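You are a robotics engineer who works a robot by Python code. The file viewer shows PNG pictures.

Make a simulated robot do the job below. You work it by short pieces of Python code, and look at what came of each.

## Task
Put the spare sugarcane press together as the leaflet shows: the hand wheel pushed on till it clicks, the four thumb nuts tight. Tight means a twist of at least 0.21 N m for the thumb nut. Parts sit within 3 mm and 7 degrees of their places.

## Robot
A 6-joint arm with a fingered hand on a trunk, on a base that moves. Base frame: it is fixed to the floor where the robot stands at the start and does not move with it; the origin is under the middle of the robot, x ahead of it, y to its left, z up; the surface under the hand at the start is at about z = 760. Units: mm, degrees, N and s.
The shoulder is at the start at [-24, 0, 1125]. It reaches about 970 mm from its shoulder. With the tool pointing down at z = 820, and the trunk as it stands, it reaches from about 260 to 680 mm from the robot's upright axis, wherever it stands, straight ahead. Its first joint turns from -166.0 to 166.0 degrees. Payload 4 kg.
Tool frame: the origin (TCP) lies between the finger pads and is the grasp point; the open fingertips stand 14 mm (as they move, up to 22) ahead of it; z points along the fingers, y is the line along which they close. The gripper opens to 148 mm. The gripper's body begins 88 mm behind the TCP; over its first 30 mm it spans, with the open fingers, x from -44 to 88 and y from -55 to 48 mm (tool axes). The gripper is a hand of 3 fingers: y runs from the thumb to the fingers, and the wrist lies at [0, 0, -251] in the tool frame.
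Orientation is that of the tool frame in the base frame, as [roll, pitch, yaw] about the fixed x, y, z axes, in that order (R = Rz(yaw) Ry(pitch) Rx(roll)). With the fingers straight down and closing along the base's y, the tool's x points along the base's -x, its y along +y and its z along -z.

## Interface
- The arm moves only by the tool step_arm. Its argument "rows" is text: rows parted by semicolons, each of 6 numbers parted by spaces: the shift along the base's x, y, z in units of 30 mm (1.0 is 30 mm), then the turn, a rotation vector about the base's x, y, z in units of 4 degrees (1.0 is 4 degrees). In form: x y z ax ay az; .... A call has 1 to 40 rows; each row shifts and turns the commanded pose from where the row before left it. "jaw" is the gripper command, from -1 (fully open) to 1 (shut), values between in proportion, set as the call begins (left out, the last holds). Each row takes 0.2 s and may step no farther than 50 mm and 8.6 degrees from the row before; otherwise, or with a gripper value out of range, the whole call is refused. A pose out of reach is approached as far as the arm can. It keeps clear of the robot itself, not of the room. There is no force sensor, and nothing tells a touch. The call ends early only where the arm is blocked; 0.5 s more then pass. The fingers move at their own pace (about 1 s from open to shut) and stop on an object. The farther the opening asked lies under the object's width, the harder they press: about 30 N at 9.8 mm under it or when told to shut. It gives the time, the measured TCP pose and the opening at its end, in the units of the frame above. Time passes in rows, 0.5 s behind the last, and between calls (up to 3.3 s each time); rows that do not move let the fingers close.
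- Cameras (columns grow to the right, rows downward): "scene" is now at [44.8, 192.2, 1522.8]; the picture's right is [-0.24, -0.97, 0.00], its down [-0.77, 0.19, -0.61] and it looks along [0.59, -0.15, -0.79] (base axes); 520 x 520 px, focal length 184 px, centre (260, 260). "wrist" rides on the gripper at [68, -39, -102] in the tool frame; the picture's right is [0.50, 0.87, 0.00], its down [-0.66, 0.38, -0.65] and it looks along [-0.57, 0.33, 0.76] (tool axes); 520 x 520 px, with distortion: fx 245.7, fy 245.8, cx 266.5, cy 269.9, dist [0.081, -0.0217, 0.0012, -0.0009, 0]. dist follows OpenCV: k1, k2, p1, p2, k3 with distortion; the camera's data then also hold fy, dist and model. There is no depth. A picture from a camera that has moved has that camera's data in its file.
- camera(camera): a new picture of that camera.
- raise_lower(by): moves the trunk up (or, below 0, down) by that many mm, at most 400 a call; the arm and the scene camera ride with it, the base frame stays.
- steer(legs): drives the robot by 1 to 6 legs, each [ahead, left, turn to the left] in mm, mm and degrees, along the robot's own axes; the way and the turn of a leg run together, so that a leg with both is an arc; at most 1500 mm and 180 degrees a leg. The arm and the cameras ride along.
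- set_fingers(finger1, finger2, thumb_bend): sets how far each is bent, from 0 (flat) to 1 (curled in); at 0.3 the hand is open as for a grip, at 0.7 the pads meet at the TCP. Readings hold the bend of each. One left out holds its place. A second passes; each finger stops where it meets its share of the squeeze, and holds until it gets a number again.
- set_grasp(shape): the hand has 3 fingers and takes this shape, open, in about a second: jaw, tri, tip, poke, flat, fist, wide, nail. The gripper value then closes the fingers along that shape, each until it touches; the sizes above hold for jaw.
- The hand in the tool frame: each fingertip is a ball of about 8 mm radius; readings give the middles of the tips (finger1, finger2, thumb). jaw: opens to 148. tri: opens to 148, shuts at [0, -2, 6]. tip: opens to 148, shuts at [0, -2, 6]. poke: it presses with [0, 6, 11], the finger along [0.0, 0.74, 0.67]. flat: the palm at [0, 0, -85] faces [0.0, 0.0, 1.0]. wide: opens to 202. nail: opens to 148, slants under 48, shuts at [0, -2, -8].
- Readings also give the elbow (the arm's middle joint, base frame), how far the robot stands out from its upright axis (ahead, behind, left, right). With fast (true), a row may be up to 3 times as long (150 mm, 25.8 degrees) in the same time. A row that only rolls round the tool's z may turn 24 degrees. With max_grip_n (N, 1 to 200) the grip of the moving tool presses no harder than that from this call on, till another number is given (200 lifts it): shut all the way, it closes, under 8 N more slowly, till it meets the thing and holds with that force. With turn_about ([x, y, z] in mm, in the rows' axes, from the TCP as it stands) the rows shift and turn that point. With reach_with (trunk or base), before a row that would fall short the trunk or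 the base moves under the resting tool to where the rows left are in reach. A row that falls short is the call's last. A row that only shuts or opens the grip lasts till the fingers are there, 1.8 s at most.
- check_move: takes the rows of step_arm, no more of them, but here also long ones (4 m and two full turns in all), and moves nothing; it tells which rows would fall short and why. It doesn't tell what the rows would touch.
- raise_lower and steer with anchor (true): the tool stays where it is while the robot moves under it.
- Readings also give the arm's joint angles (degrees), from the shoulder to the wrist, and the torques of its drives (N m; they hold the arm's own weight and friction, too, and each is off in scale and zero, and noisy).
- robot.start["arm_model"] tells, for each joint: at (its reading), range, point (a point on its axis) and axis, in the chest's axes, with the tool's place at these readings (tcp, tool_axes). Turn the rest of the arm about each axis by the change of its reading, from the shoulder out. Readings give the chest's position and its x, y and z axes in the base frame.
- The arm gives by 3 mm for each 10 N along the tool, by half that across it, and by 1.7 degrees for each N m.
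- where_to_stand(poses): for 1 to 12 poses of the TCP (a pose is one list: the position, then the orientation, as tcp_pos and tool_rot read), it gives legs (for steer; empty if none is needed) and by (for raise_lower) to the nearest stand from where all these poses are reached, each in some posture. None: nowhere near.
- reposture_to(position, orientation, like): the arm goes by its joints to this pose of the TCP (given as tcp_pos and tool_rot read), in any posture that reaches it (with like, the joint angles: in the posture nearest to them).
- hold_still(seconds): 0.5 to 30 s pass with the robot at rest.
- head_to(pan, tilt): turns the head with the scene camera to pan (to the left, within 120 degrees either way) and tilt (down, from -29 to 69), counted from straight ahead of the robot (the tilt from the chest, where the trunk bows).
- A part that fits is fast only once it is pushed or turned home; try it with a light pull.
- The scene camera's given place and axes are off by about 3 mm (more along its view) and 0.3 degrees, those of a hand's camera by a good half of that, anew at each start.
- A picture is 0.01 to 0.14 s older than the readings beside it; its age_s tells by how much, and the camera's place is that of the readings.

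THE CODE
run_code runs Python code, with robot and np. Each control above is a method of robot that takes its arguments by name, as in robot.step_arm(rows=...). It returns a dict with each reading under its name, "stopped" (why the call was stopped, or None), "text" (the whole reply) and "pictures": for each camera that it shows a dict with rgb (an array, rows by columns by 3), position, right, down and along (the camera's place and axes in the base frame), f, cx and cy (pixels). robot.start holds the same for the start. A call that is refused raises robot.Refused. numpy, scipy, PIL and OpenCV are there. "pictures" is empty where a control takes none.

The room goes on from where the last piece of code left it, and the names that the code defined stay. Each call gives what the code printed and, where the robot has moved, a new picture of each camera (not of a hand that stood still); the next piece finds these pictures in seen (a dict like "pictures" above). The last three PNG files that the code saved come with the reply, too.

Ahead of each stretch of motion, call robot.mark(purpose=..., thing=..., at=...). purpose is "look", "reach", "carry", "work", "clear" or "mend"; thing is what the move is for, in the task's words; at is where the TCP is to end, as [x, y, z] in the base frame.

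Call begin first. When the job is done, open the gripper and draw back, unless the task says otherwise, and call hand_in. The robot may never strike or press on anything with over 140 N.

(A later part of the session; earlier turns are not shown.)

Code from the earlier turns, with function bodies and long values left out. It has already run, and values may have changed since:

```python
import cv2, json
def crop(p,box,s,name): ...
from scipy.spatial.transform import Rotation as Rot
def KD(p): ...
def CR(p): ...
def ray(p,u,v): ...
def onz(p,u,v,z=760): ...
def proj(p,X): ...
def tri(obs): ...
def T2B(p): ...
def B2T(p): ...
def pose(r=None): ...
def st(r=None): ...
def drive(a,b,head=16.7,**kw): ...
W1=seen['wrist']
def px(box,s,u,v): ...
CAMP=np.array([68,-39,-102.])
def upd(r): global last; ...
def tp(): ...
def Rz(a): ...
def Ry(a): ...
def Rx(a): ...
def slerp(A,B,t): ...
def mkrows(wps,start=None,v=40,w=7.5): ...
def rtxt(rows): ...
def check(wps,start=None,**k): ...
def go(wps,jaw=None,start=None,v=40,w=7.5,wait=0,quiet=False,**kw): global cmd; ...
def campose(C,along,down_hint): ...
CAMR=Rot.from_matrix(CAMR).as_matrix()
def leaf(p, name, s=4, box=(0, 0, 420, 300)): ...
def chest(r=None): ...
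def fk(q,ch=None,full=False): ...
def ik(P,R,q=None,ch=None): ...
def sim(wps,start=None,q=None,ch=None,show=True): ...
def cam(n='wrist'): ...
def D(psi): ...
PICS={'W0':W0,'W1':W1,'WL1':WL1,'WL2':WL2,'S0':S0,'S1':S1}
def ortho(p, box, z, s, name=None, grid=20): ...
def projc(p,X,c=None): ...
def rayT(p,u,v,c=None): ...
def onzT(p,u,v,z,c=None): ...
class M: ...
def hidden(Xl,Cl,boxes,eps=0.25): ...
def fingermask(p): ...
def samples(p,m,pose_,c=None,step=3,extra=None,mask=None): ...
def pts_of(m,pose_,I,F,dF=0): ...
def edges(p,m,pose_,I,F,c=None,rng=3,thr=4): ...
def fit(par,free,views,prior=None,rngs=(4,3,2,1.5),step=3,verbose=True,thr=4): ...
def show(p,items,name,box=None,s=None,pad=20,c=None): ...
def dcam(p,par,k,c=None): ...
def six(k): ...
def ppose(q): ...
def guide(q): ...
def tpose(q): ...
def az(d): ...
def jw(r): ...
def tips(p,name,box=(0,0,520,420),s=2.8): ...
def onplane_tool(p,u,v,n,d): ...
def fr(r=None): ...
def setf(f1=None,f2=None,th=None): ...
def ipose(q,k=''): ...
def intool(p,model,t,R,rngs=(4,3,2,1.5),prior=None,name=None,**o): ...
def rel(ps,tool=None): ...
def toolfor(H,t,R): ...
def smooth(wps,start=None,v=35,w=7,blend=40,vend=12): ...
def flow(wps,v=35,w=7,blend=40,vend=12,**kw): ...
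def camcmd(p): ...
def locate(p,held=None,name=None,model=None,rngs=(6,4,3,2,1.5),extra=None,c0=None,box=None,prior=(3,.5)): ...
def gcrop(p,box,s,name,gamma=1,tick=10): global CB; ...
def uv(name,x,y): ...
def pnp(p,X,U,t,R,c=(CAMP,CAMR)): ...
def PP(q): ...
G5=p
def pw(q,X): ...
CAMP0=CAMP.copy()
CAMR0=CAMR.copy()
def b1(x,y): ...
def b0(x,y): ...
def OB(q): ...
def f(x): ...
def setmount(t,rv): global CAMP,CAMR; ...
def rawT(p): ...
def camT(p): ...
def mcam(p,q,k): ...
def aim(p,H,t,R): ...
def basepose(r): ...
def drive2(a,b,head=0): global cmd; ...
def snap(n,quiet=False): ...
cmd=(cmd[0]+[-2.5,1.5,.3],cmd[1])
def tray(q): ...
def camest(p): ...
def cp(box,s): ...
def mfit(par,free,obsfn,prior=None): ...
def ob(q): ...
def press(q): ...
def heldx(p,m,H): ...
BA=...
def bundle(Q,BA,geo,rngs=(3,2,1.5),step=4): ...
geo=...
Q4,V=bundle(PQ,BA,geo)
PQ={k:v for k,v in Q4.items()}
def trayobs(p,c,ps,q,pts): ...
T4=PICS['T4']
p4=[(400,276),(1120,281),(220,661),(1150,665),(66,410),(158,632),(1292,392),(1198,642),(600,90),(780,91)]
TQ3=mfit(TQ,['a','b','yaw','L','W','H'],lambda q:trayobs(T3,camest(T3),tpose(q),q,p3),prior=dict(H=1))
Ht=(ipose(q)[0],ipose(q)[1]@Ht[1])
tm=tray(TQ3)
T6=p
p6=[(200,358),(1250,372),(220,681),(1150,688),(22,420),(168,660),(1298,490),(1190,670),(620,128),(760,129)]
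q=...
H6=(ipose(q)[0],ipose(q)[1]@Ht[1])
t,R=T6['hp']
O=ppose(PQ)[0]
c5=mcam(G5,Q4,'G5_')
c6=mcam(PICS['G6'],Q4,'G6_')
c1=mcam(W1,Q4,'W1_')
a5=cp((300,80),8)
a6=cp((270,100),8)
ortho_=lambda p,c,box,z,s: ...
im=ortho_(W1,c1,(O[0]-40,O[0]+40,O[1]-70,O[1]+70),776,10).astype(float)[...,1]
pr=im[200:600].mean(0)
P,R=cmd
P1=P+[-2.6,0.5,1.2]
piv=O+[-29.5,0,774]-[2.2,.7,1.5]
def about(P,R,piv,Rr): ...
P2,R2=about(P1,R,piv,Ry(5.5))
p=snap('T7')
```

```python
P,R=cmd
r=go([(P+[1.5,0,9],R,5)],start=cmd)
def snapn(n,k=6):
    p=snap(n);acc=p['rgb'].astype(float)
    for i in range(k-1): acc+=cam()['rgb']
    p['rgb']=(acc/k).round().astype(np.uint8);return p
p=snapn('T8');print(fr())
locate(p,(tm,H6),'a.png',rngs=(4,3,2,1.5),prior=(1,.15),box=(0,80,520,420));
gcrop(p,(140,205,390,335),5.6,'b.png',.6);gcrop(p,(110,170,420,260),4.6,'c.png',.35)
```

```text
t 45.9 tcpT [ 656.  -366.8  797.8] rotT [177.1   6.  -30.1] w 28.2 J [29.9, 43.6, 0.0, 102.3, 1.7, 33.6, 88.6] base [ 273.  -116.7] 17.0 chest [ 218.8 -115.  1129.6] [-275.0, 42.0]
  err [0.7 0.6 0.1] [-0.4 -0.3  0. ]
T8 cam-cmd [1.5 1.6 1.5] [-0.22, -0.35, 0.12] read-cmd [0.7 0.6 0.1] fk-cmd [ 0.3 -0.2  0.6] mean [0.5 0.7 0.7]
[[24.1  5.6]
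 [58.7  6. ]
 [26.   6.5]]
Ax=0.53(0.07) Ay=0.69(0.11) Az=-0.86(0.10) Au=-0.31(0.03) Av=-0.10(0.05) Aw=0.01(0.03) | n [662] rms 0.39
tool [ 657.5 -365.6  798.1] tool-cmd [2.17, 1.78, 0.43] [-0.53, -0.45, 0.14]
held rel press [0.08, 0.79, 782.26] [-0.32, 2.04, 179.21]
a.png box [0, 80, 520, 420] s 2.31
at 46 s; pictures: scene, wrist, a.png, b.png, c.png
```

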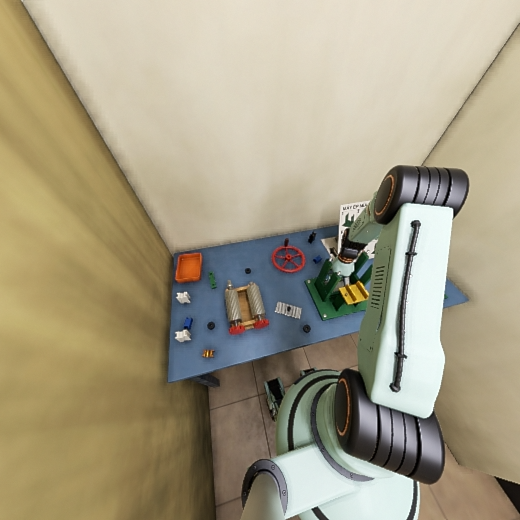

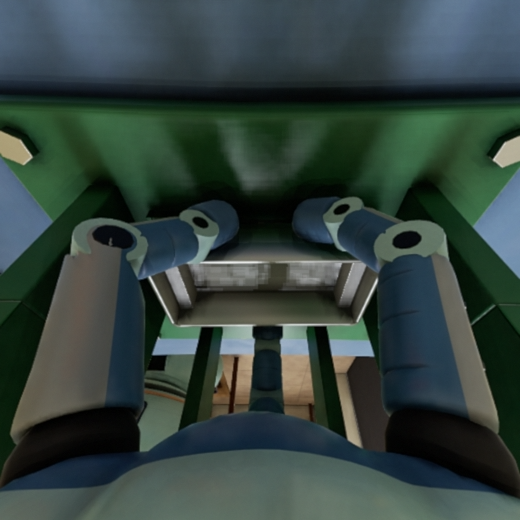

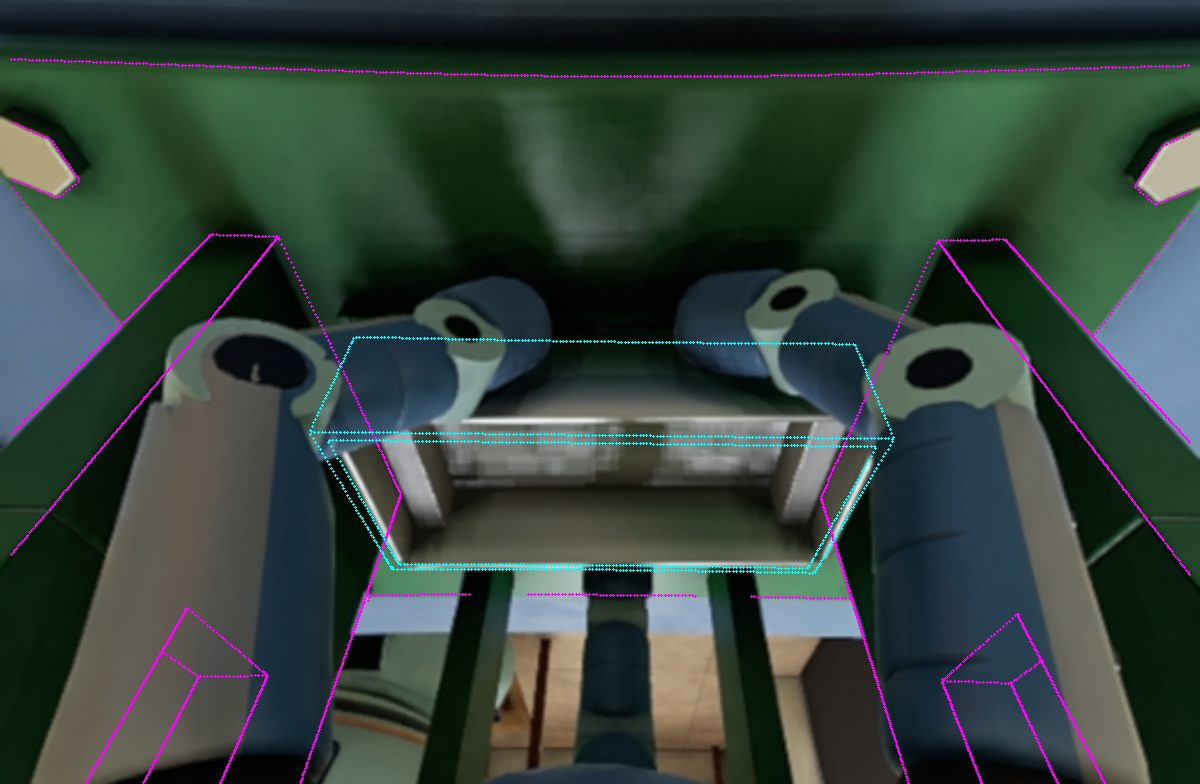

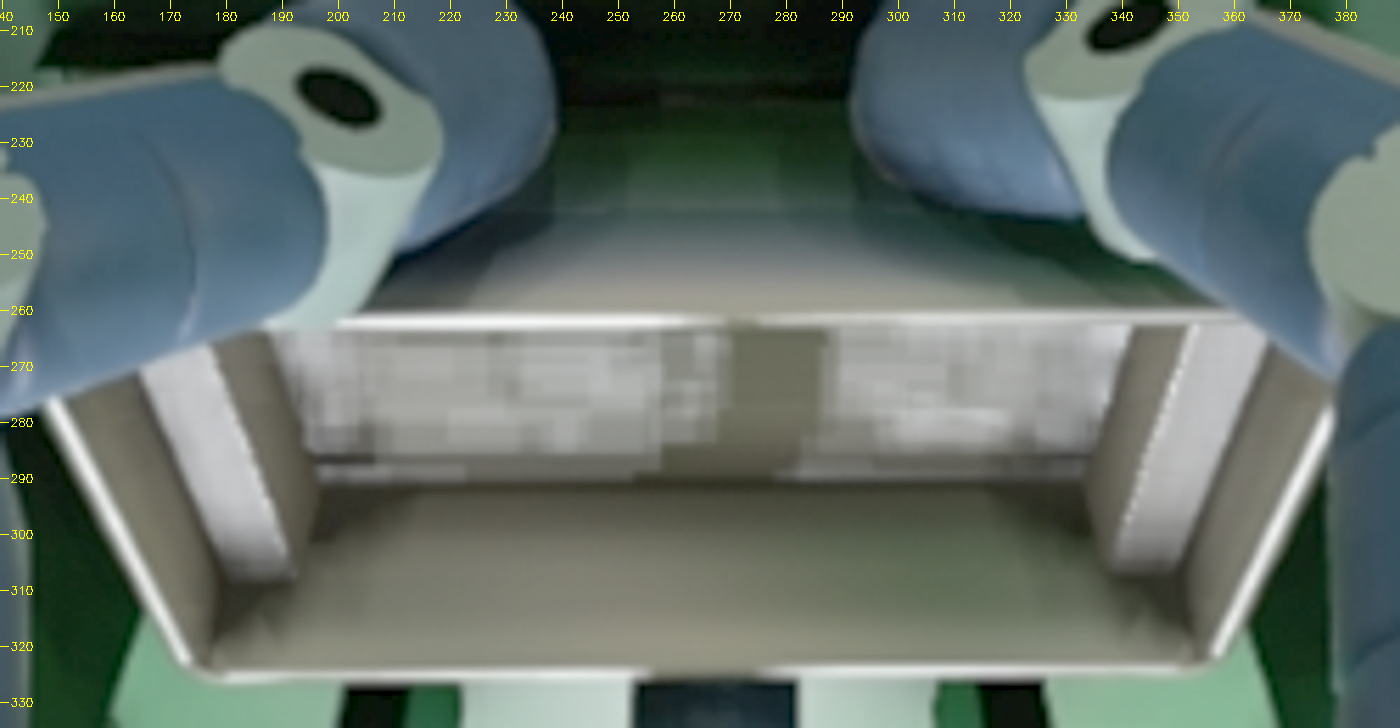

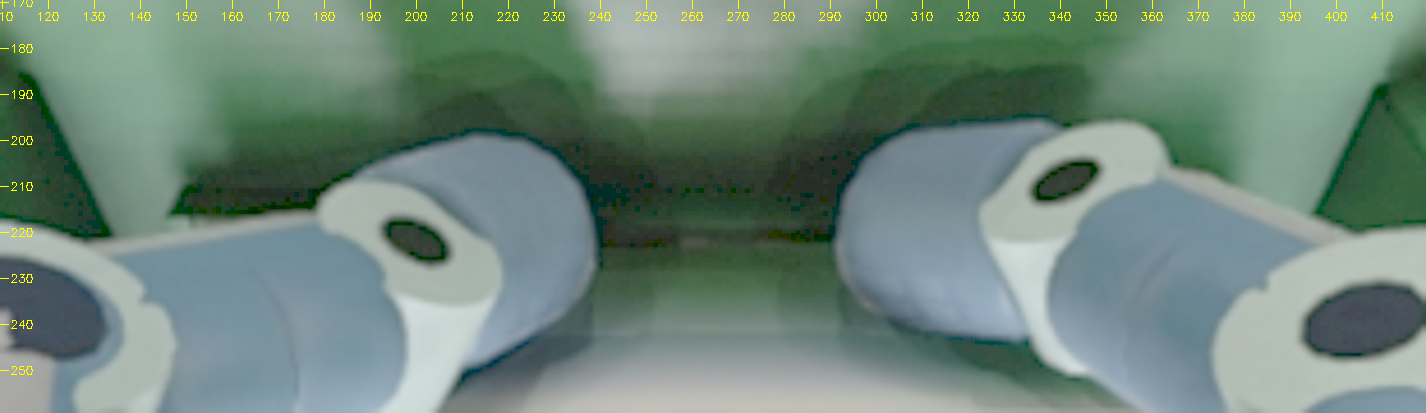

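```python
T8=p
p8=[(300,322),(1230,317),(230,677),(1170,667),(62,420),(183,650),(1318,430),(1218,642),(620,96),(800,95)]
def trayfit(p,pts,H0,TQ_):
    q=dict(zip('xyzuvw',list(H0[0])+[0,0,0]))
    q=mfit(q,list('xyzuvw'),lambda q:trayobs(p,(CAMP,CAMR),(ipose(q)[0],ipose(q)[1]@H0[1]),TQ_,pts),prior=dict(u=20,v=20,w=20))
    H_=(ipose(q)[0],ipose(q)[1]@H0[1]);Pt,Rt=p['loc'];t,R=Pt+Rt@H_[0],Rt@H_[1]
    print(t-O,Rot.from_matrix(R).as_euler('xyz',degrees=True),[(R@np.array([x*TQ_['W'],y*TQ_['L'],0])+t-O).round(1).tolist() for x,y in [(-1,1),(-1,-1),(1,1),(1,-1)]])
    return H_
H8=trayfit(T8,p8,H6,TQ3)
TQb=dict(TQ3);TQb.update(L=58.5,W=29,H=28);trayfit(T8,p8,H6,TQb)
c=T8['cloc'];print('corner foot',onzT(T8,150.3,209.5,771.6,c)-O)
for z in (774,775,776,777,778,779,780): print(z,onzT(T8,146,216.3,z,c)-O,onzT(T8,265,216.8,z,c)-O,onzT(T8,265,220,z,c)-O)
print('post foot',onzT(T8,119.5,183,771.6,c)-O,onzT(T8,409.5,188,771.6,c)-O)
gcrop(T8,(100,170,180,235),14,'a.png',.45,5);gcrop(T8,(230,195,310,245),14,'b.png',.3,5)
```

```text
x=-18.65 y=10.96 z=20.41 u=-1.06 v=-2.67 w=-1.13 res [ 0.5  0.9  1.3  0.9 -0.6 -0.5  0.7  0.3 -1.4 -1.3]
[  0.9  -0.6 780.3] [  -0.8   -0.8 -179.7] [[29.6, -58.4, 779.0], [29.0, 57.5, 780.8], [-27.3, -58.7, 779.8], [-27.9, 57.1, 781.5]]
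x=-19.06 y=11.20 z=20.08 u=-0.76 v=-2.21 w=-1.08 res [ 1.   1.2  1.6  1.2 -0.9 -0.4  1.1  0.2 -1.9 -1.9]
[  0.4  -0.6 780.7] [  -0.9   -0.2 -179.7] [[29.7, -59.0, 779.7], [29.2, 58.0, 781.4], [-28.3, -59.3, 779.9], [-28.8, 57.7, 781.7]]
corner foot [ 30.9  62.9 771.6]
774 [ 28.   65.4 774. ] [ 28.8  -1.1 774. ] [ 26.6  -1.1 774. ]
775 [ 28.7  64.9 775. ] [ 29.5  -1.1 775. ] [ 27.3  -1.1 775. ]
776 [ 29.5  64.3 776. ] [ 30.2  -1.1 776. ] [ 28.   -1.1 776. ]
777 [ 30.2  63.7 777. ] [ 30.9  -1.1 777. ] [ 28.8  -1.1 777. ]
778 [ 30.9  63.1 778. ] [ 31.6  -1.1 778. ] [ 29.5  -1.1 778. ]
779 [ 31.6  62.5 779. ] [ 32.3  -1.2 779. ] [ 30.2  -1.1 779. ]
780 [ 32.3  61.9 780. ] [ 33.   -1.2 780. ] [ 31.   -1.2 780. ]
post foot [ 46.2  72.6 771.6] [ 44.5 -75.  771.6]
at 46 s; pictures: a.png, b.png
```

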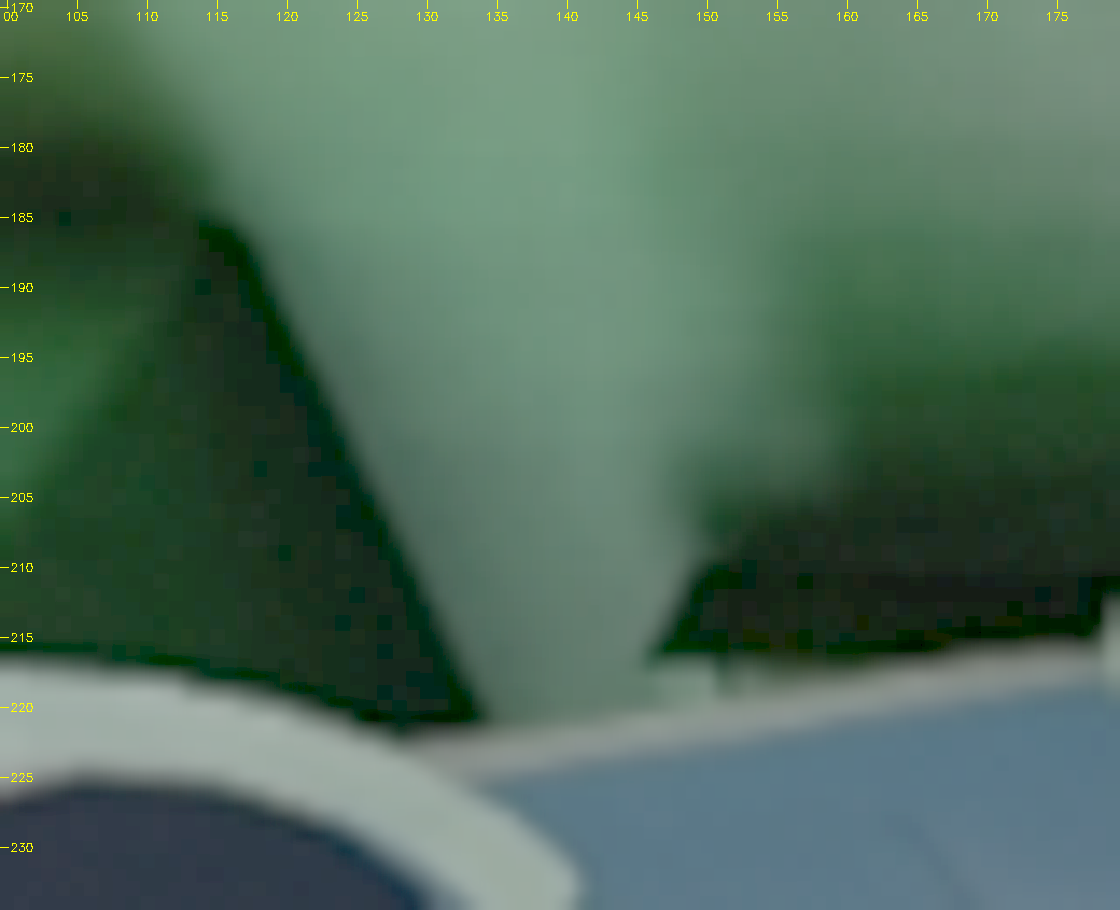

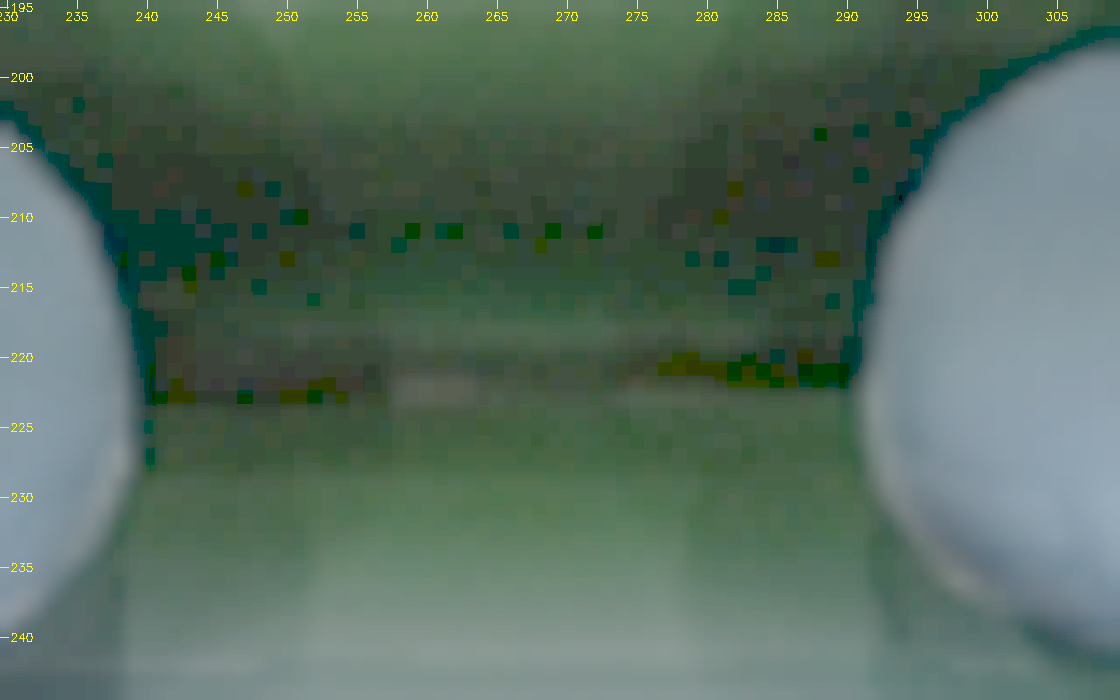

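```python
_press2=press
def press(q):
    m=_press2(q)
    if q.get('ridge',1):
        ra,rb,zr=q['ra'],q['rb'],q['zr']
        m.poly([(-ra,-rb,zr),(ra,-rb,zr),(ra,rb,zr),(-ra,rb,zr)])
    return m
def bundle(Q,BA,geo,rngs=(3,2,1.5),step=4,pri0={}):
    Q=dict(Q);pri=dict(ch=(4,1),cs=(1,.5),cw=(1,.5));pri.update(pri0);free=list(geo)+six('M');V=[]
    cache={}
    def pm(q):
        key=tuple(q[k] for k in geo)
        if key not in cache:
            if len(cache)>200: cache.clear()
            m=press(q);A_=m.arr();m.arr=lambda A_=A_:A_;cache[key]=m
        return cache[key]
    for n in six('M'): pri[n]=(0,1.7 if n[1] in 'xyz' else .2)
    for nm,o in BA.items():
        k=nm+'_';p=PICS[nm]
        if k+'x' not in Q:
            v=np.zeros(6)
            if 'loc' in p:
                C,Rc=rawT(p);Rt=Rc@CAMR0.T;Pt=C-Rt@CAMP0;v=np.r_[p['loc'][0]-Pt,Rot.from_matrix(p['loc'][1]@Rt.T).as_rotvec(degrees=True)]
            Q.update(zip(six(k),v))
        for n in six(k): pri[n]=(0,.9 if n[-1] in 'xyz' else .1)
        free+=six(k);V.append((p,lambda q,p=p,k=k:(pm(q),ppose(q),mcam(p,q,k)),o))
    return fit(Q,free,V,pri,rngs=rngs,step=step),V
Q=dict(PQ);Q.update(zb=774.5,kh=4,ra=33,rb=62,zr=781,a1=79,bh=119,guide=0)
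BA['T8']=dict(extra=[heldx(T8,tm,H8)]);BA['T5']=dict(extra=[heldx(PICS['T5'],tm,Ht)])
geo2=geo+['ra','rb','zr']
Q5,V=bundle(Q,BA,geo2,rngs=(2.5,2,1.5))
show(T8,[V[7][1](Q5)],'a.png',box=(0,80,520,420),s=3);show(G5,[V[2][1](Q5)],'b.png',box=(200,0,520,300))
```

```text
ca=632.29(0.35) cb=-364.88(0.36) yaw=-0.09(0.12) zb=773.91(1.59) gi=72.58(0.15) t=13.00(0.05) sh=15.48(0.10) po=46.87(0.11) zt=968.19(1.55) zs=845.90(1.64) zu=991.17(1.57) a0=-118.31(0.25) a1=78.80(0.17) bh=119.18(0.24) sa=31.75(0.18) cw=0.31(0.07) cs=1.18(0.26) k0=-105.11(0.25) k1=65.17(0.15) kb=104.81(0.23) kr=7.10(0.04) kh=7.17(0.13) f0=-111.74(0.30) f1=-50.73(0.16) fh=48.94(0.15) zf=881.37(1.58) ra=32.85(0.11) rb=61.39(0.22) zr=782.63(1.60) Mx=-1.67(0.42) My=2.40(0.44) Mz=-0.74(1.53) Mu=-0.04(0.04) Mv=-0.19(0.04) Mw=0.04(0.12) W0_x=0.36(0.68) W0_y=-0.55(0.66) W0_z=0.01(0.65) W0_u=-0.05(0.07) W0_v=-0.06(0.08) W0_w=0.05(0.07) W1_x=-0.83(0.58) W1_y=0.50(0.59) W1_z=-0.12(0.51) W1_u=-0.04(0.06) W1_v=-0.06(0.06) W1_w=-0.04(0.05) G5_x=0.34(0.44) G5_y=-0.93(0.43) G5_z=0.89(0.36) G5_u=0.09(0.05) G5_v=0.08(0.05) G5_w=0.00(0.05) G6_x=-0.70(0.53) G6_y=-0.57(0.43) G6_z=-0.43(0.37) G6_u=0.00(0.05) G6_v=0.09(0.06) G6_w=0.00(0.05) G8_x=0.28(0.47) G8_y=0.58(0.45) G8_z=0.32(0.44) G8_u=-0.07(0.05) G8_v=-0.01(0.06) G8_w=0.09(0.06) T4_x=-0.37(0.48) T4_y=0.18(0.49) T4_z=-0.06(0.41) T4_u=-0.03(0.07) T4_v=-0.10(0.08) T4_w=-0.04(0.06) T0_x=0.60(0.61) T0_y=0.36(0.64) T0_z=0.35(0.58) T0_u=0.01(0.08) T0_v=-0.05(0.08) T0_w=0.01(0.07) T8_x=0.27(0.48) T8_y=0.09(0.46) T8_z=-0.79(0.43) T8_u=-0.17(0.05) T8_v=-0.05(0.06) T8_w=-0.03(0.05) T5_x=0.05(0.46) T5_y=0.35(0.46) T5_z=-0.18(0.43) T5_u=-0.05(0.05) T5_v=0.12(0.05) T5_w=-0.04(0.04) | n [251, 469, 454, 503, 413, 212, 228, 515, 562] rms 0.27
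a.png box [0, 80, 520, 420] s 3
b.png box [200, 0, 520, 300] s 3.75
at 46 s; pictures: a.png, b.png
```

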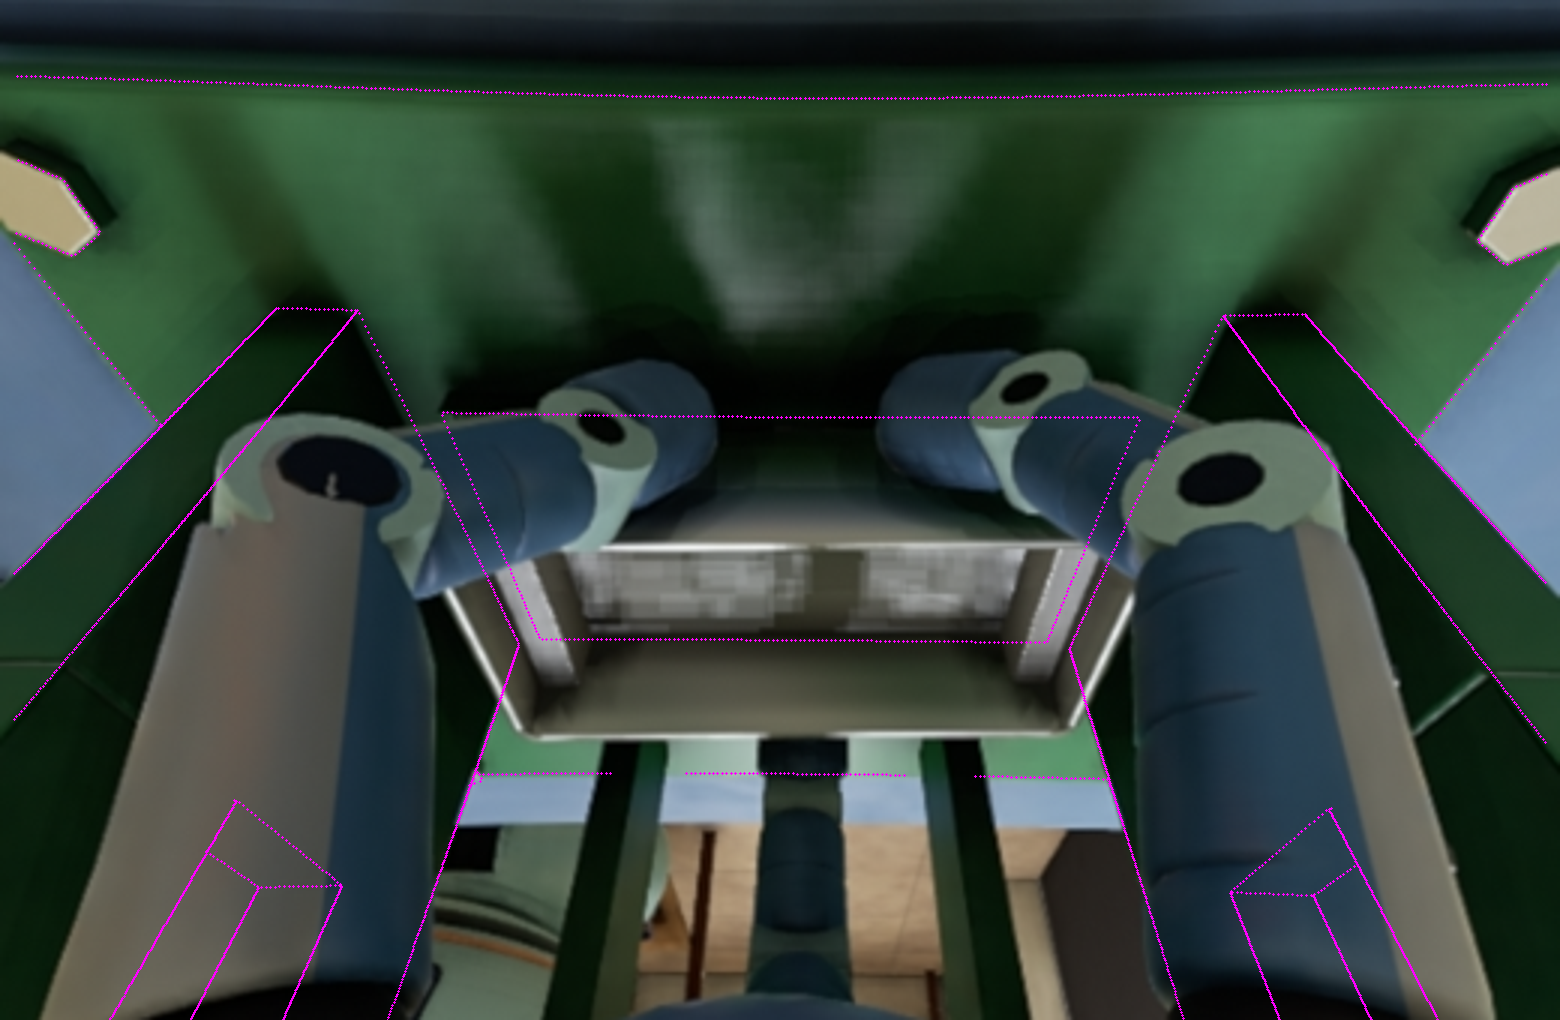

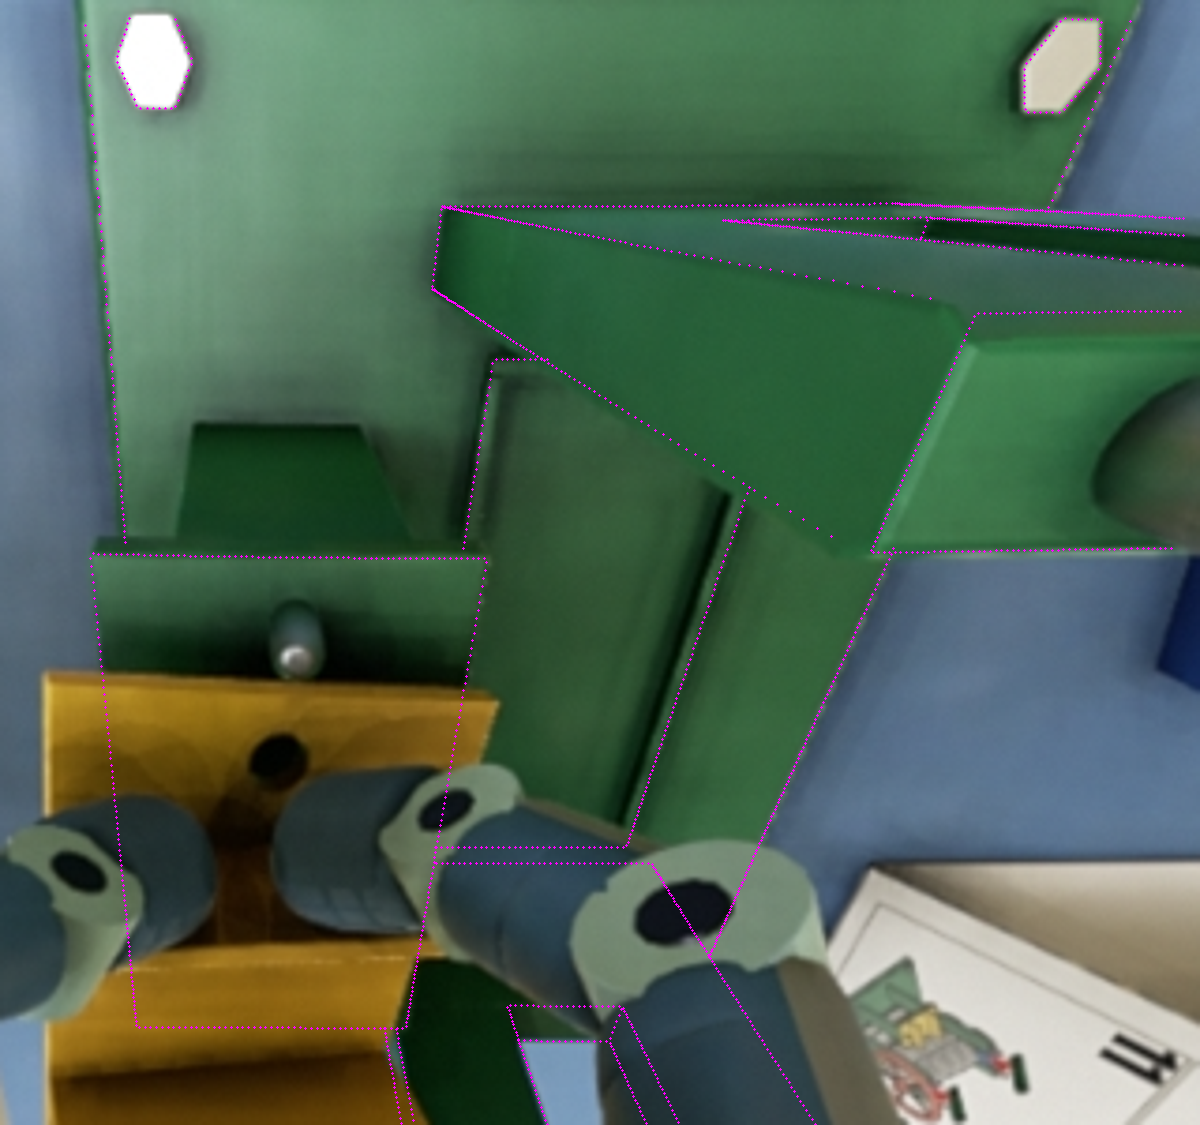

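```python
PQ=dict(Q5);PQ.update(guide=1,pa=-81.0,t=13.5,cw=1.0,gi=72.35);O=ppose(PQ)[0]
setmount(np.array([-1.65,2.5,-.7]),[0,-.19,0])
P,R=cmd
r=go([(P+[-2.6,.7,.8],R),(P+[-2.6,.7,-1],R)],start=cmd)
p=snapn('T9');print(fr())
locate(p,(tm,H8),rngs=(4,3,2,1.5),prior=(1,.15))
gcrop(p,(140,205,390,335),5.6,'b.png',.6)
```

```text
t 46.8 tcpT [ 655.3 -366.8  798.6] rotT [177.    5.6 -29.9] w 26.6 J [29.9, 43.3, 0.0, 102.8, 1.6, 33.0, 88.6] base [ 273.1 -116.6] 17.0 chest [ 218.7 -114.8 1129.7] [-275.0, 42.0]
  err [ 2.6 -0.1  1.9] [-0.7 -0.6  0.2]
T9 cam-cmd [1.8 0.5 2.2] [-0.49, -0.58, 0.2] read-cmd [ 2.6 -0.1  1.9] fk-cmd [ 2.5 -0.8  2.7] mean [ 2.  -0.1  2.3]
[[25.1  6.4]
 [58.3  4.9]
 [22.5  3.1]]
Ax=1.69(0.09) Ay=1.02(0.14) Az=0.29(0.09) Au=-0.06(0.04) Av=0.11(0.05) Aw=-0.03(0.03) | n [677] rms 0.29
tool [ 656.  -365.2  799.3] tool-cmd [3.29, 1.49, 2.64] [-0.55, -0.47, 0.17]
held rel press [-0.08, -0.44, 781.5] [-0.83, -0.78, -179.55]
at 47 s; pictures: scene, wrist, b.png
```

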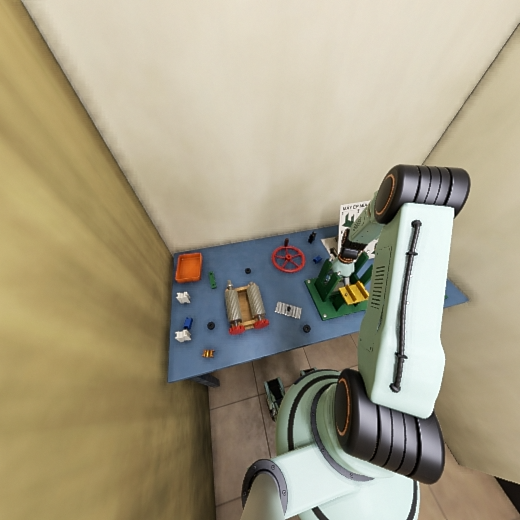

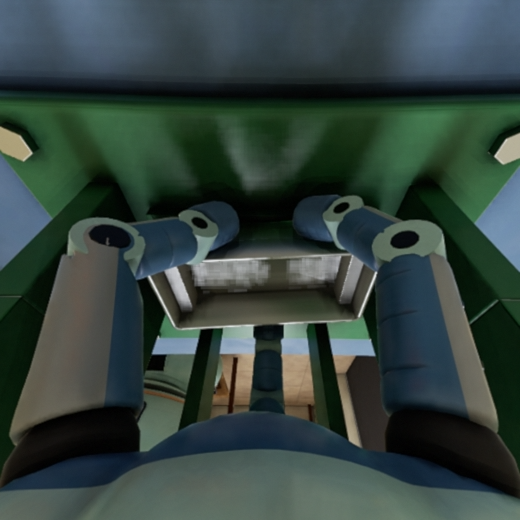

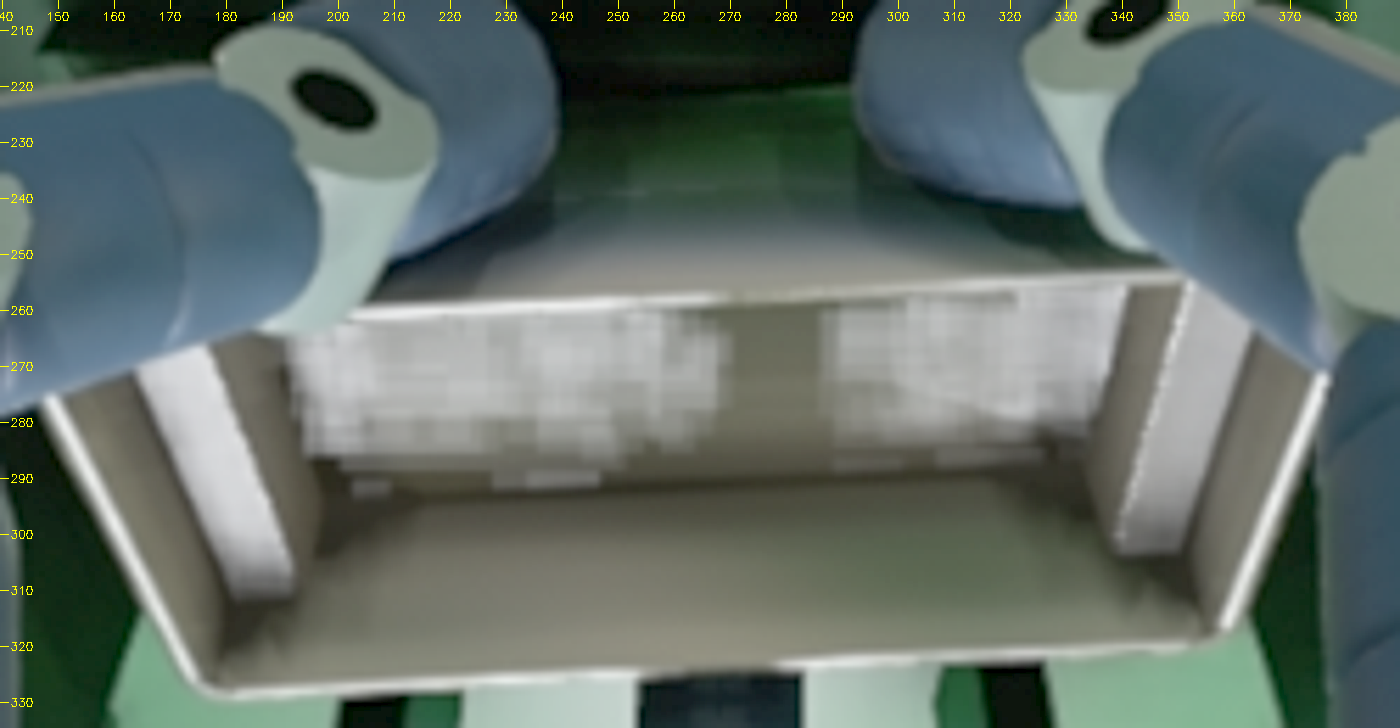

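```python
T9=p
p9=[(380,314),(1150,276),(250,692),(1170,641),(62,420),(190,660),(1318,392),(1228,618),(620,96),(820,87)]
for L,W,Hh in [(57.9,28.4,29),(57,28.2,28),(57,27.7,29)]:
    TQb=dict(TQ3);TQb.update(L=L,W=W,H=Hh);print(L,W,Hh)
    for pp,pts in [(T4,p4),(T6,p6),(T8,p8),(T9,p9)]:
        if L==57.9: locate(pp,(tm,H8),rngs=(3,2,1.5),prior=(1,.15))
        H9=trayfit(pp,pts,H8,TQb)
```

```text
57.9 28.4 29
Ax=-0.96(0.20) Ay=0.16(0.34) Az=0.31(0.19) Au=-0.05(0.07) Av=-0.23(0.07) Aw=-0.08(0.05) | n [273] rms 0.27
tool [ 700.9 -363.9  835.4] tool-cmd [0.87, 1.1, 0.45] [-0.66, -0.35, 0.12]
held rel press [47.08, 0.61, 814.91] [0.24, 6.02, -179.56]
x=-21.43 y=10.17 z=21.72 u=-2.98 v=-3.71 w=0.50 res [ 0.2  0.4  0.5  0.3 -0.4  0.1  0.4 -0.1 -0.5 -0.6]
[ 45.1   2.6 813.6] [  1.    1.3 179.8] [[73.3, -55.4, 815.2], [73.6, 60.4, 813.3], [16.5, -55.2, 813.9], [16.9, 60.6, 811.9]]
Ax=0.03(0.09) Ay=0.17(0.15) Az=-1.52(0.08) Au=-0.10(0.04) Av=0.19(0.05) Aw=-0.03(0.03) | n [675] rms 0.27
tool [ 656.7 -366.6  795.8] tool-cmd [2.07, 1.27, 3.37] [-0.43, 0.06, 0.04]
held rel press [2.23, -1.79, 776.0] [-0.93, 4.19, -179.64]
x=-20.33 y=10.03 z=17.06 u=0.96 v=2.68 w=1.18 res [ 0.1  0.3  0.9  0.6  0.  -0.7  0.   0.6 -0.5 -0.7]
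[  1.3  -0.2 779.4] [ -0.4   7.  179.1] [[28.7, -58.5, 782.4], [30.3, 57.3, 783.3], [-27.7, -57.6, 775.5], [-26.0, 58.1, 776.3]]
Ax=0.28(0.08) Ay=0.45(0.13) Az=-0.48(0.09) Au=-0.22(0.03) Av=-0.09(0.05) Aw=-0.05(0.03) | n [680] rms 0.27
tool [ 657.2 -365.6  798.5] tool-cmd [1.9, 1.77, 0.83] [-0.45, -0.44, 0.07]
held rel press [1.12, -0.79, 780.7] [-0.93, -0.81, -179.65]
x=-18.76 y=10.77 z=18.93 u=-0.10 v=0.00 w=0.05 res [ 0.6  0.9  1.4  1.  -0.6 -0.5  0.7  0.3 -1.4 -1.4]
[  1.3  -0.6 782.2] [  -0.8   -0.9 -179.8] [[29.9, -58.4, 780.9], [29.5, 57.4, 782.6], [-26.9, -58.6, 781.8], [-27.3, 57.2, 783.4]]
Ax=0.99(0.09) Ay=-0.01(0.14) Az=0.53(0.10) Au=0.16(0.04) Av=-0.15(0.05) Aw=-0.11(0.03) | n [601] rms 0.27
tool [ 655.7 -365.7  799.2] tool-cmd [3.03, 0.95, 2.5] [-0.33, -0.73, 0.09]
held rel press [-0.27, -0.89, 781.24] [-1.04, -0.52, -179.64]
x=-19.38 y=10.92 z=20.06 u=0.64 v=-2.72 w=-1.58 res [ 0.2  0.4  0.8  0.6 -0.2 -0.4  0.3  0.3 -0.8 -0.6]
[ -0.8  -0.5 781.7] [  -3.1   -2.5 -178.3] [[29.1, -57.4, 777.2], [25.9, 58.1, 783.6], [-27.6, -59.1, 779.7], [-30.8, 56.4, 786.1]]
57 28.2 28
x=-19.91 y=9.35 z=19.19 u=-2.80 v=-3.37 w=0.50 res [ 0.3  0.5  0.4  0.2 -0.5  0.2  0.5 -0.2 -0.6 -0.6]
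[ 46.8   2.6 816.1] [  1.    1.7 179.9] [[74.8, -54.5, 817.9], [75.1, 59.5, 816.0], [18.4, -54.3, 816.2], [18.8, 59.6, 814.3]]
x=-18.80 y=9.23 z=14.55 u=1.15 v=2.92 w=1.24 res [ 0.3  0.5  1.   0.7 -0.1 -0.6  0.2  0.5 -0.7 -0.9]
[  3.1  -0.3 781.9] [ -0.5   7.3 179.1] [[30.2, -57.7, 785.0], [32.0, 56.3, 785.9], [-25.7, -56.8, 777.8], [-24.0, 57.2, 778.7]]
x=-17.28 y=9.96 z=16.41 u=0.07 v=0.28 w=0.08 res [ 0.7  1.   1.4  1.  -0.7 -0.4  0.9  0.2 -1.6 -1.5]
[  3.2  -0.6 784.5] [  -0.8   -0.5 -179.8] [[31.6, -57.5, 783.4], [31.3, 56.4, 785.1], [-24.8, -57.7, 783.9], [-25.1, 56.3, 785.6]]
x=-17.88 y=10.13 z=17.54 u=0.83 v=-2.43 w=-1.55 res [ 0.3  0.5  0.8  0.6 -0.3 -0.3  0.5  0.1 -0.9 -0.8]
[  1.1  -0.6 784. ] [  -3.2   -2.2 -178.3] [[30.8, -56.6, 779.8], [27.7, 57.1, 786.1], [-25.5, -58.3, 781.9], [-28.6, 55.5, 788.2]]
57 27.7 29
x=-20.14 y=9.50 z=20.21 u=-3.18 v=-4.06 w=0.50 res [ 0.2  0.3  0.5  0.3 -0.3 -0.   0.3  0.  -0.5 -0.6]
[ 46.5   2.5 815.1] [  1.    0.9 179.8] [[74.0, -54.5, 816.5], [74.4, 59.5, 814.6], [18.6, -54.4, 815.6], [19.0, 59.6, 813.7]]
x=-19.08 y=9.33 z=15.68 u=0.75 v=2.42 w=1.12 res [-0.1  0.2  0.9  0.6  0.2 -0.8 -0.1  0.8 -0.4 -0.6]
[  2.8  -0.2 780.7] [ -0.4   6.7 179.2] [[29.6, -57.6, 783.6], [31.1, 56.4, 784.3], [-25.5, -56.8, 777.2], [-24.0, 57.2, 777.9]]
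x=-17.52 y=10.07 z=17.49 u=-0.30 v=-0.29 w=0.02 res [ 0.4  0.8  1.4  1.  -0.5 -0.6  0.6  0.4 -1.3 -1.3]
[  2.9  -0.6 783.4] [  -0.8   -1.2 -179.8] [[30.8, -57.5, 782.0], [30.3, 56.5, 783.7], [-24.6, -57.7, 783.2], [-25.1, 56.3, 784.8]]
x=-18.14 y=10.21 z=18.58 u=0.43 v=-3.03 w=-1.61 res [ 0.1  0.4  0.8  0.7 -0.1 -0.5  0.2  0.4 -0.8 -0.6]
[  0.7  -0.5 783. ] [  -3.1   -2.9 -178.2] [[30.0, -56.5, 778.5], [26.8, 57.2, 784.7], [-25.3, -58.2, 781.3], [-28.5, 55.5, 787.5]]
at 47 s; pictures: none, as the robot has not moved
```

```python
P,R=cmd
P1,R1_=about(P+[2.2,-1.8,1.2],R,O+[0,0,790],Rz(-1.8))
r=go([(P1,R1_)],start=cmd)
p=snapn('T10');print(fr());gcrop(p,(140,205,390,335),5.6,'a.png',.6)
r=setf(.575,.395,.575)
p=snapn('T11')
locate(p,(tm,H8),rngs=(4,3,2,1.5),prior=(1,.15))
gcrop(p,(140,205,390,335),5.6,'b.png',.6)
```

```text
t 47.5 tcpT [ 655.3 -367.6  798.4] rotT [176.9   6.  -31.9] w 26.0 J [30.0, 43.6, 0.0, 102.2, 1.6, 33.7, 90.3] base [ 273.  -116.6] 17.0 chest [ 218.6 -114.8 1129.6] [-275.0, 42.0]
  err [0.5 1.6 0.5] [-0.6 -0.2  0. ]
T10 cam-cmd [1.8 1.7 1.7] [-0.56, -0.24, 0.12] read-cmd [0.5 1.6 0.5] fk-cmd [0.6 0.6 0.9] mean [0.6 1.3 1. ]
[[24.1  6.1]
 [58.3  5.5]
 [24.8  5.8]]
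bend [0.57, 0.39, 0.57] r,z [[32.5, 5.8], [64.3, 5.6], [32.3, 6.5]] w 40.7
T11 cam-cmd [ 2.   0.9 -0.2] [-0.54, -0.28, 0.1] read-cmd [ 1.3  1.7 -1.3] fk-cmd [1.  0.2 0.4] mean [ 1.1  0.9 -0.4]
Ax=0.28(0.09) Ay=1.15(0.14) Az=0.31(0.09) Au=-0.11(0.04) Av=0.03(0.05) Aw=-0.13(0.03) | n [620] rms 0.27
tool [ 657.  -367.2  798.1] tool-cmd [2.22, 2.04, 0.17] [-0.64, -0.25, -0.03]
held rel press [0.87, -1.59, 780.31] [-0.74, -0.98, 178.44]
at 49 s; pictures: scene, wrist, a.png, b.png
```

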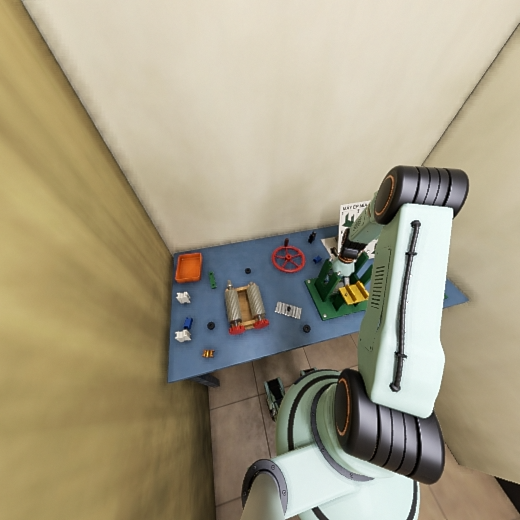

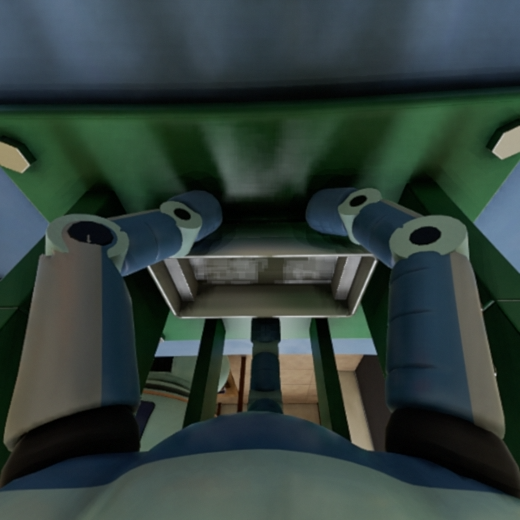

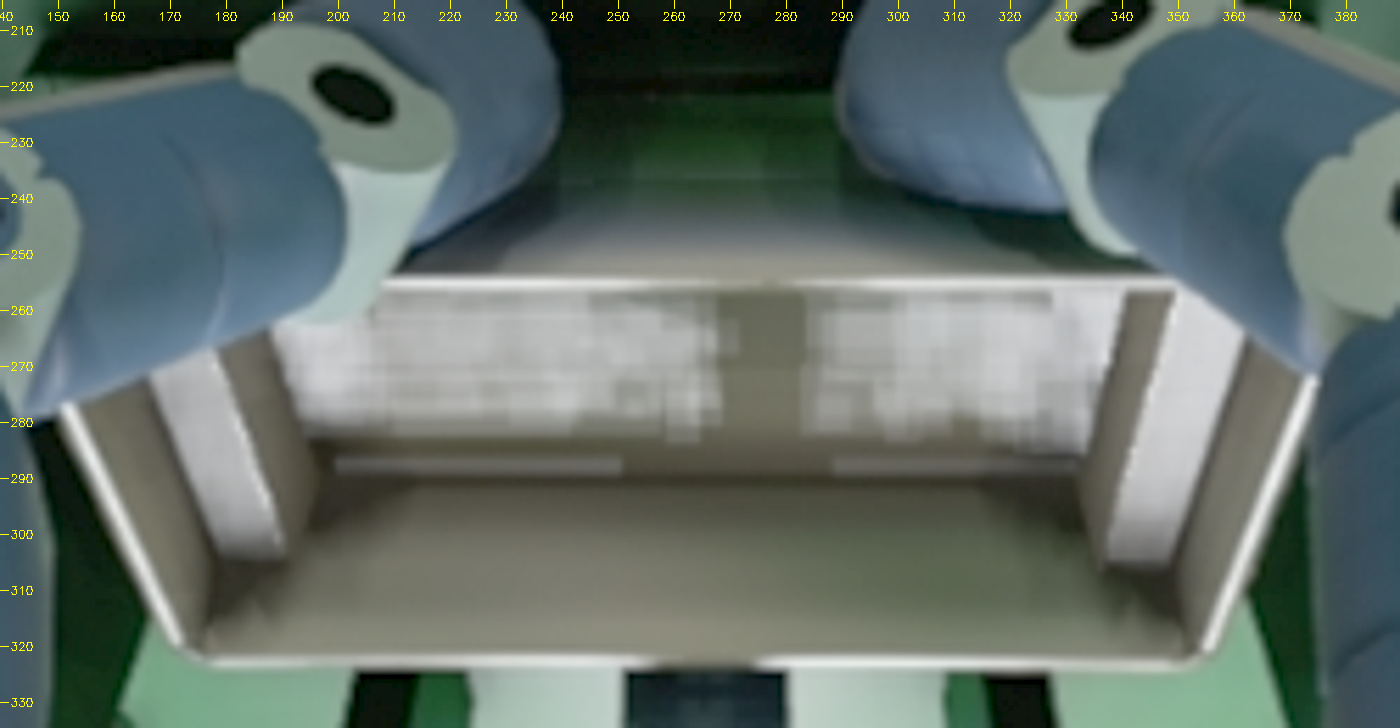

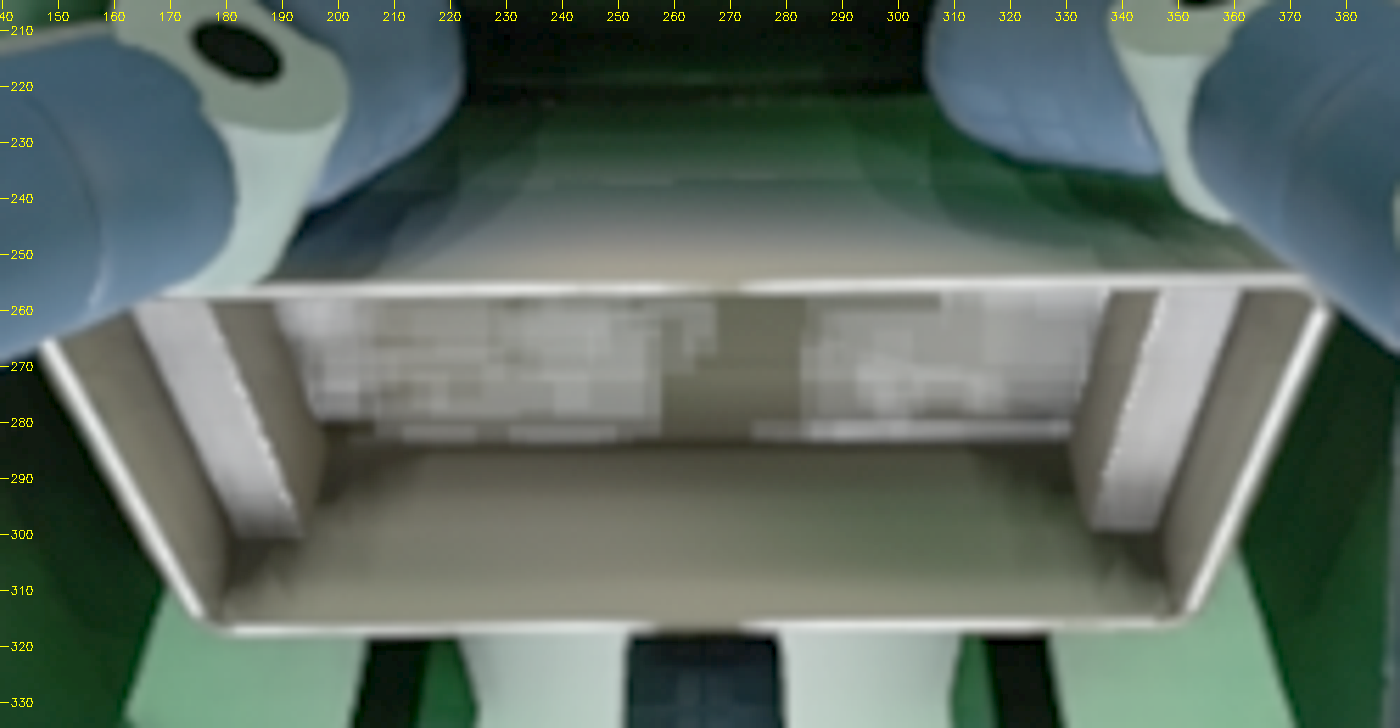

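```python
T11=p
p11=[(200,292),(1270,279),(250,630),(1150,621),(55,355),(198,605),(1318,320),(1198,598),(500,101),(900,94)]
for L,W,Hh in [(57.9,28.4,29),(57,27.7,29)]:
    TQb=dict(TQ3);TQb.update(L=L,W=W,H=Hh);print(L,W,Hh)
    trayfit(T11,p11,H8,TQb);H11=trayfit(T11,p11[:8],H8,TQb)
```

```text
57.9 28.4 29
x=-21.23 y=11.17 z=25.66 u=-0.61 v=0.72 w=-1.08 res [-1.1 -0.7 -0.7 -0.8  1.  -0.3 -0.7 -0.   1.3  1.3]
[ -2.   -0.4 775.4] [  0.   -0.7 179.5] [[25.9, -58.5, 775.1], [26.9, 57.3, 775.0], [-30.9, -58.0, 775.7], [-29.9, 57.8, 775.7]]
x=-20.01 y=10.41 z=25.12 u=-0.45 v=1.32 w=-1.18 res [-0.2  0.1  0.3  0.   0.2 -0.3 -0.1  0.2]
[ -0.5  -0.4 775.7] [  0.2  -0.1 179.6] [[27.5, -58.5, 775.9], [28.2, 57.3, 775.5], [-29.3, -58.1, 775.9], [-28.6, 57.7, 775.6]]
57 27.7 29
x=-19.92 y=10.47 z=24.08 u=-0.79 v=0.39 w=-1.07 res [-1.2 -0.8 -0.7 -0.7  1.1 -0.4 -0.8  0.1  1.4  1.4]
[ -0.4  -0.5 776.8] [  0.   -1.  179.5] [[26.8, -57.7, 776.3], [27.8, 56.3, 776.3], [-28.6, -57.2, 777.3], [-27.6, 56.8, 777.3]]
x=-18.61 y=9.66 z=23.51 u=-0.61 v=1.07 w=-1.18 res [-0.3  0.   0.4  0.1  0.3 -0.5 -0.2  0.3]
[  1.2  -0.5 777.1] [  0.2  -0.4 179.6] [[28.6, -57.7, 777.2], [29.3, 56.3, 776.8], [-26.8, -57.3, 777.5], [-26.1, 56.7, 777.1]]
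at 49 s; pictures: none, as the robot has not moved
```

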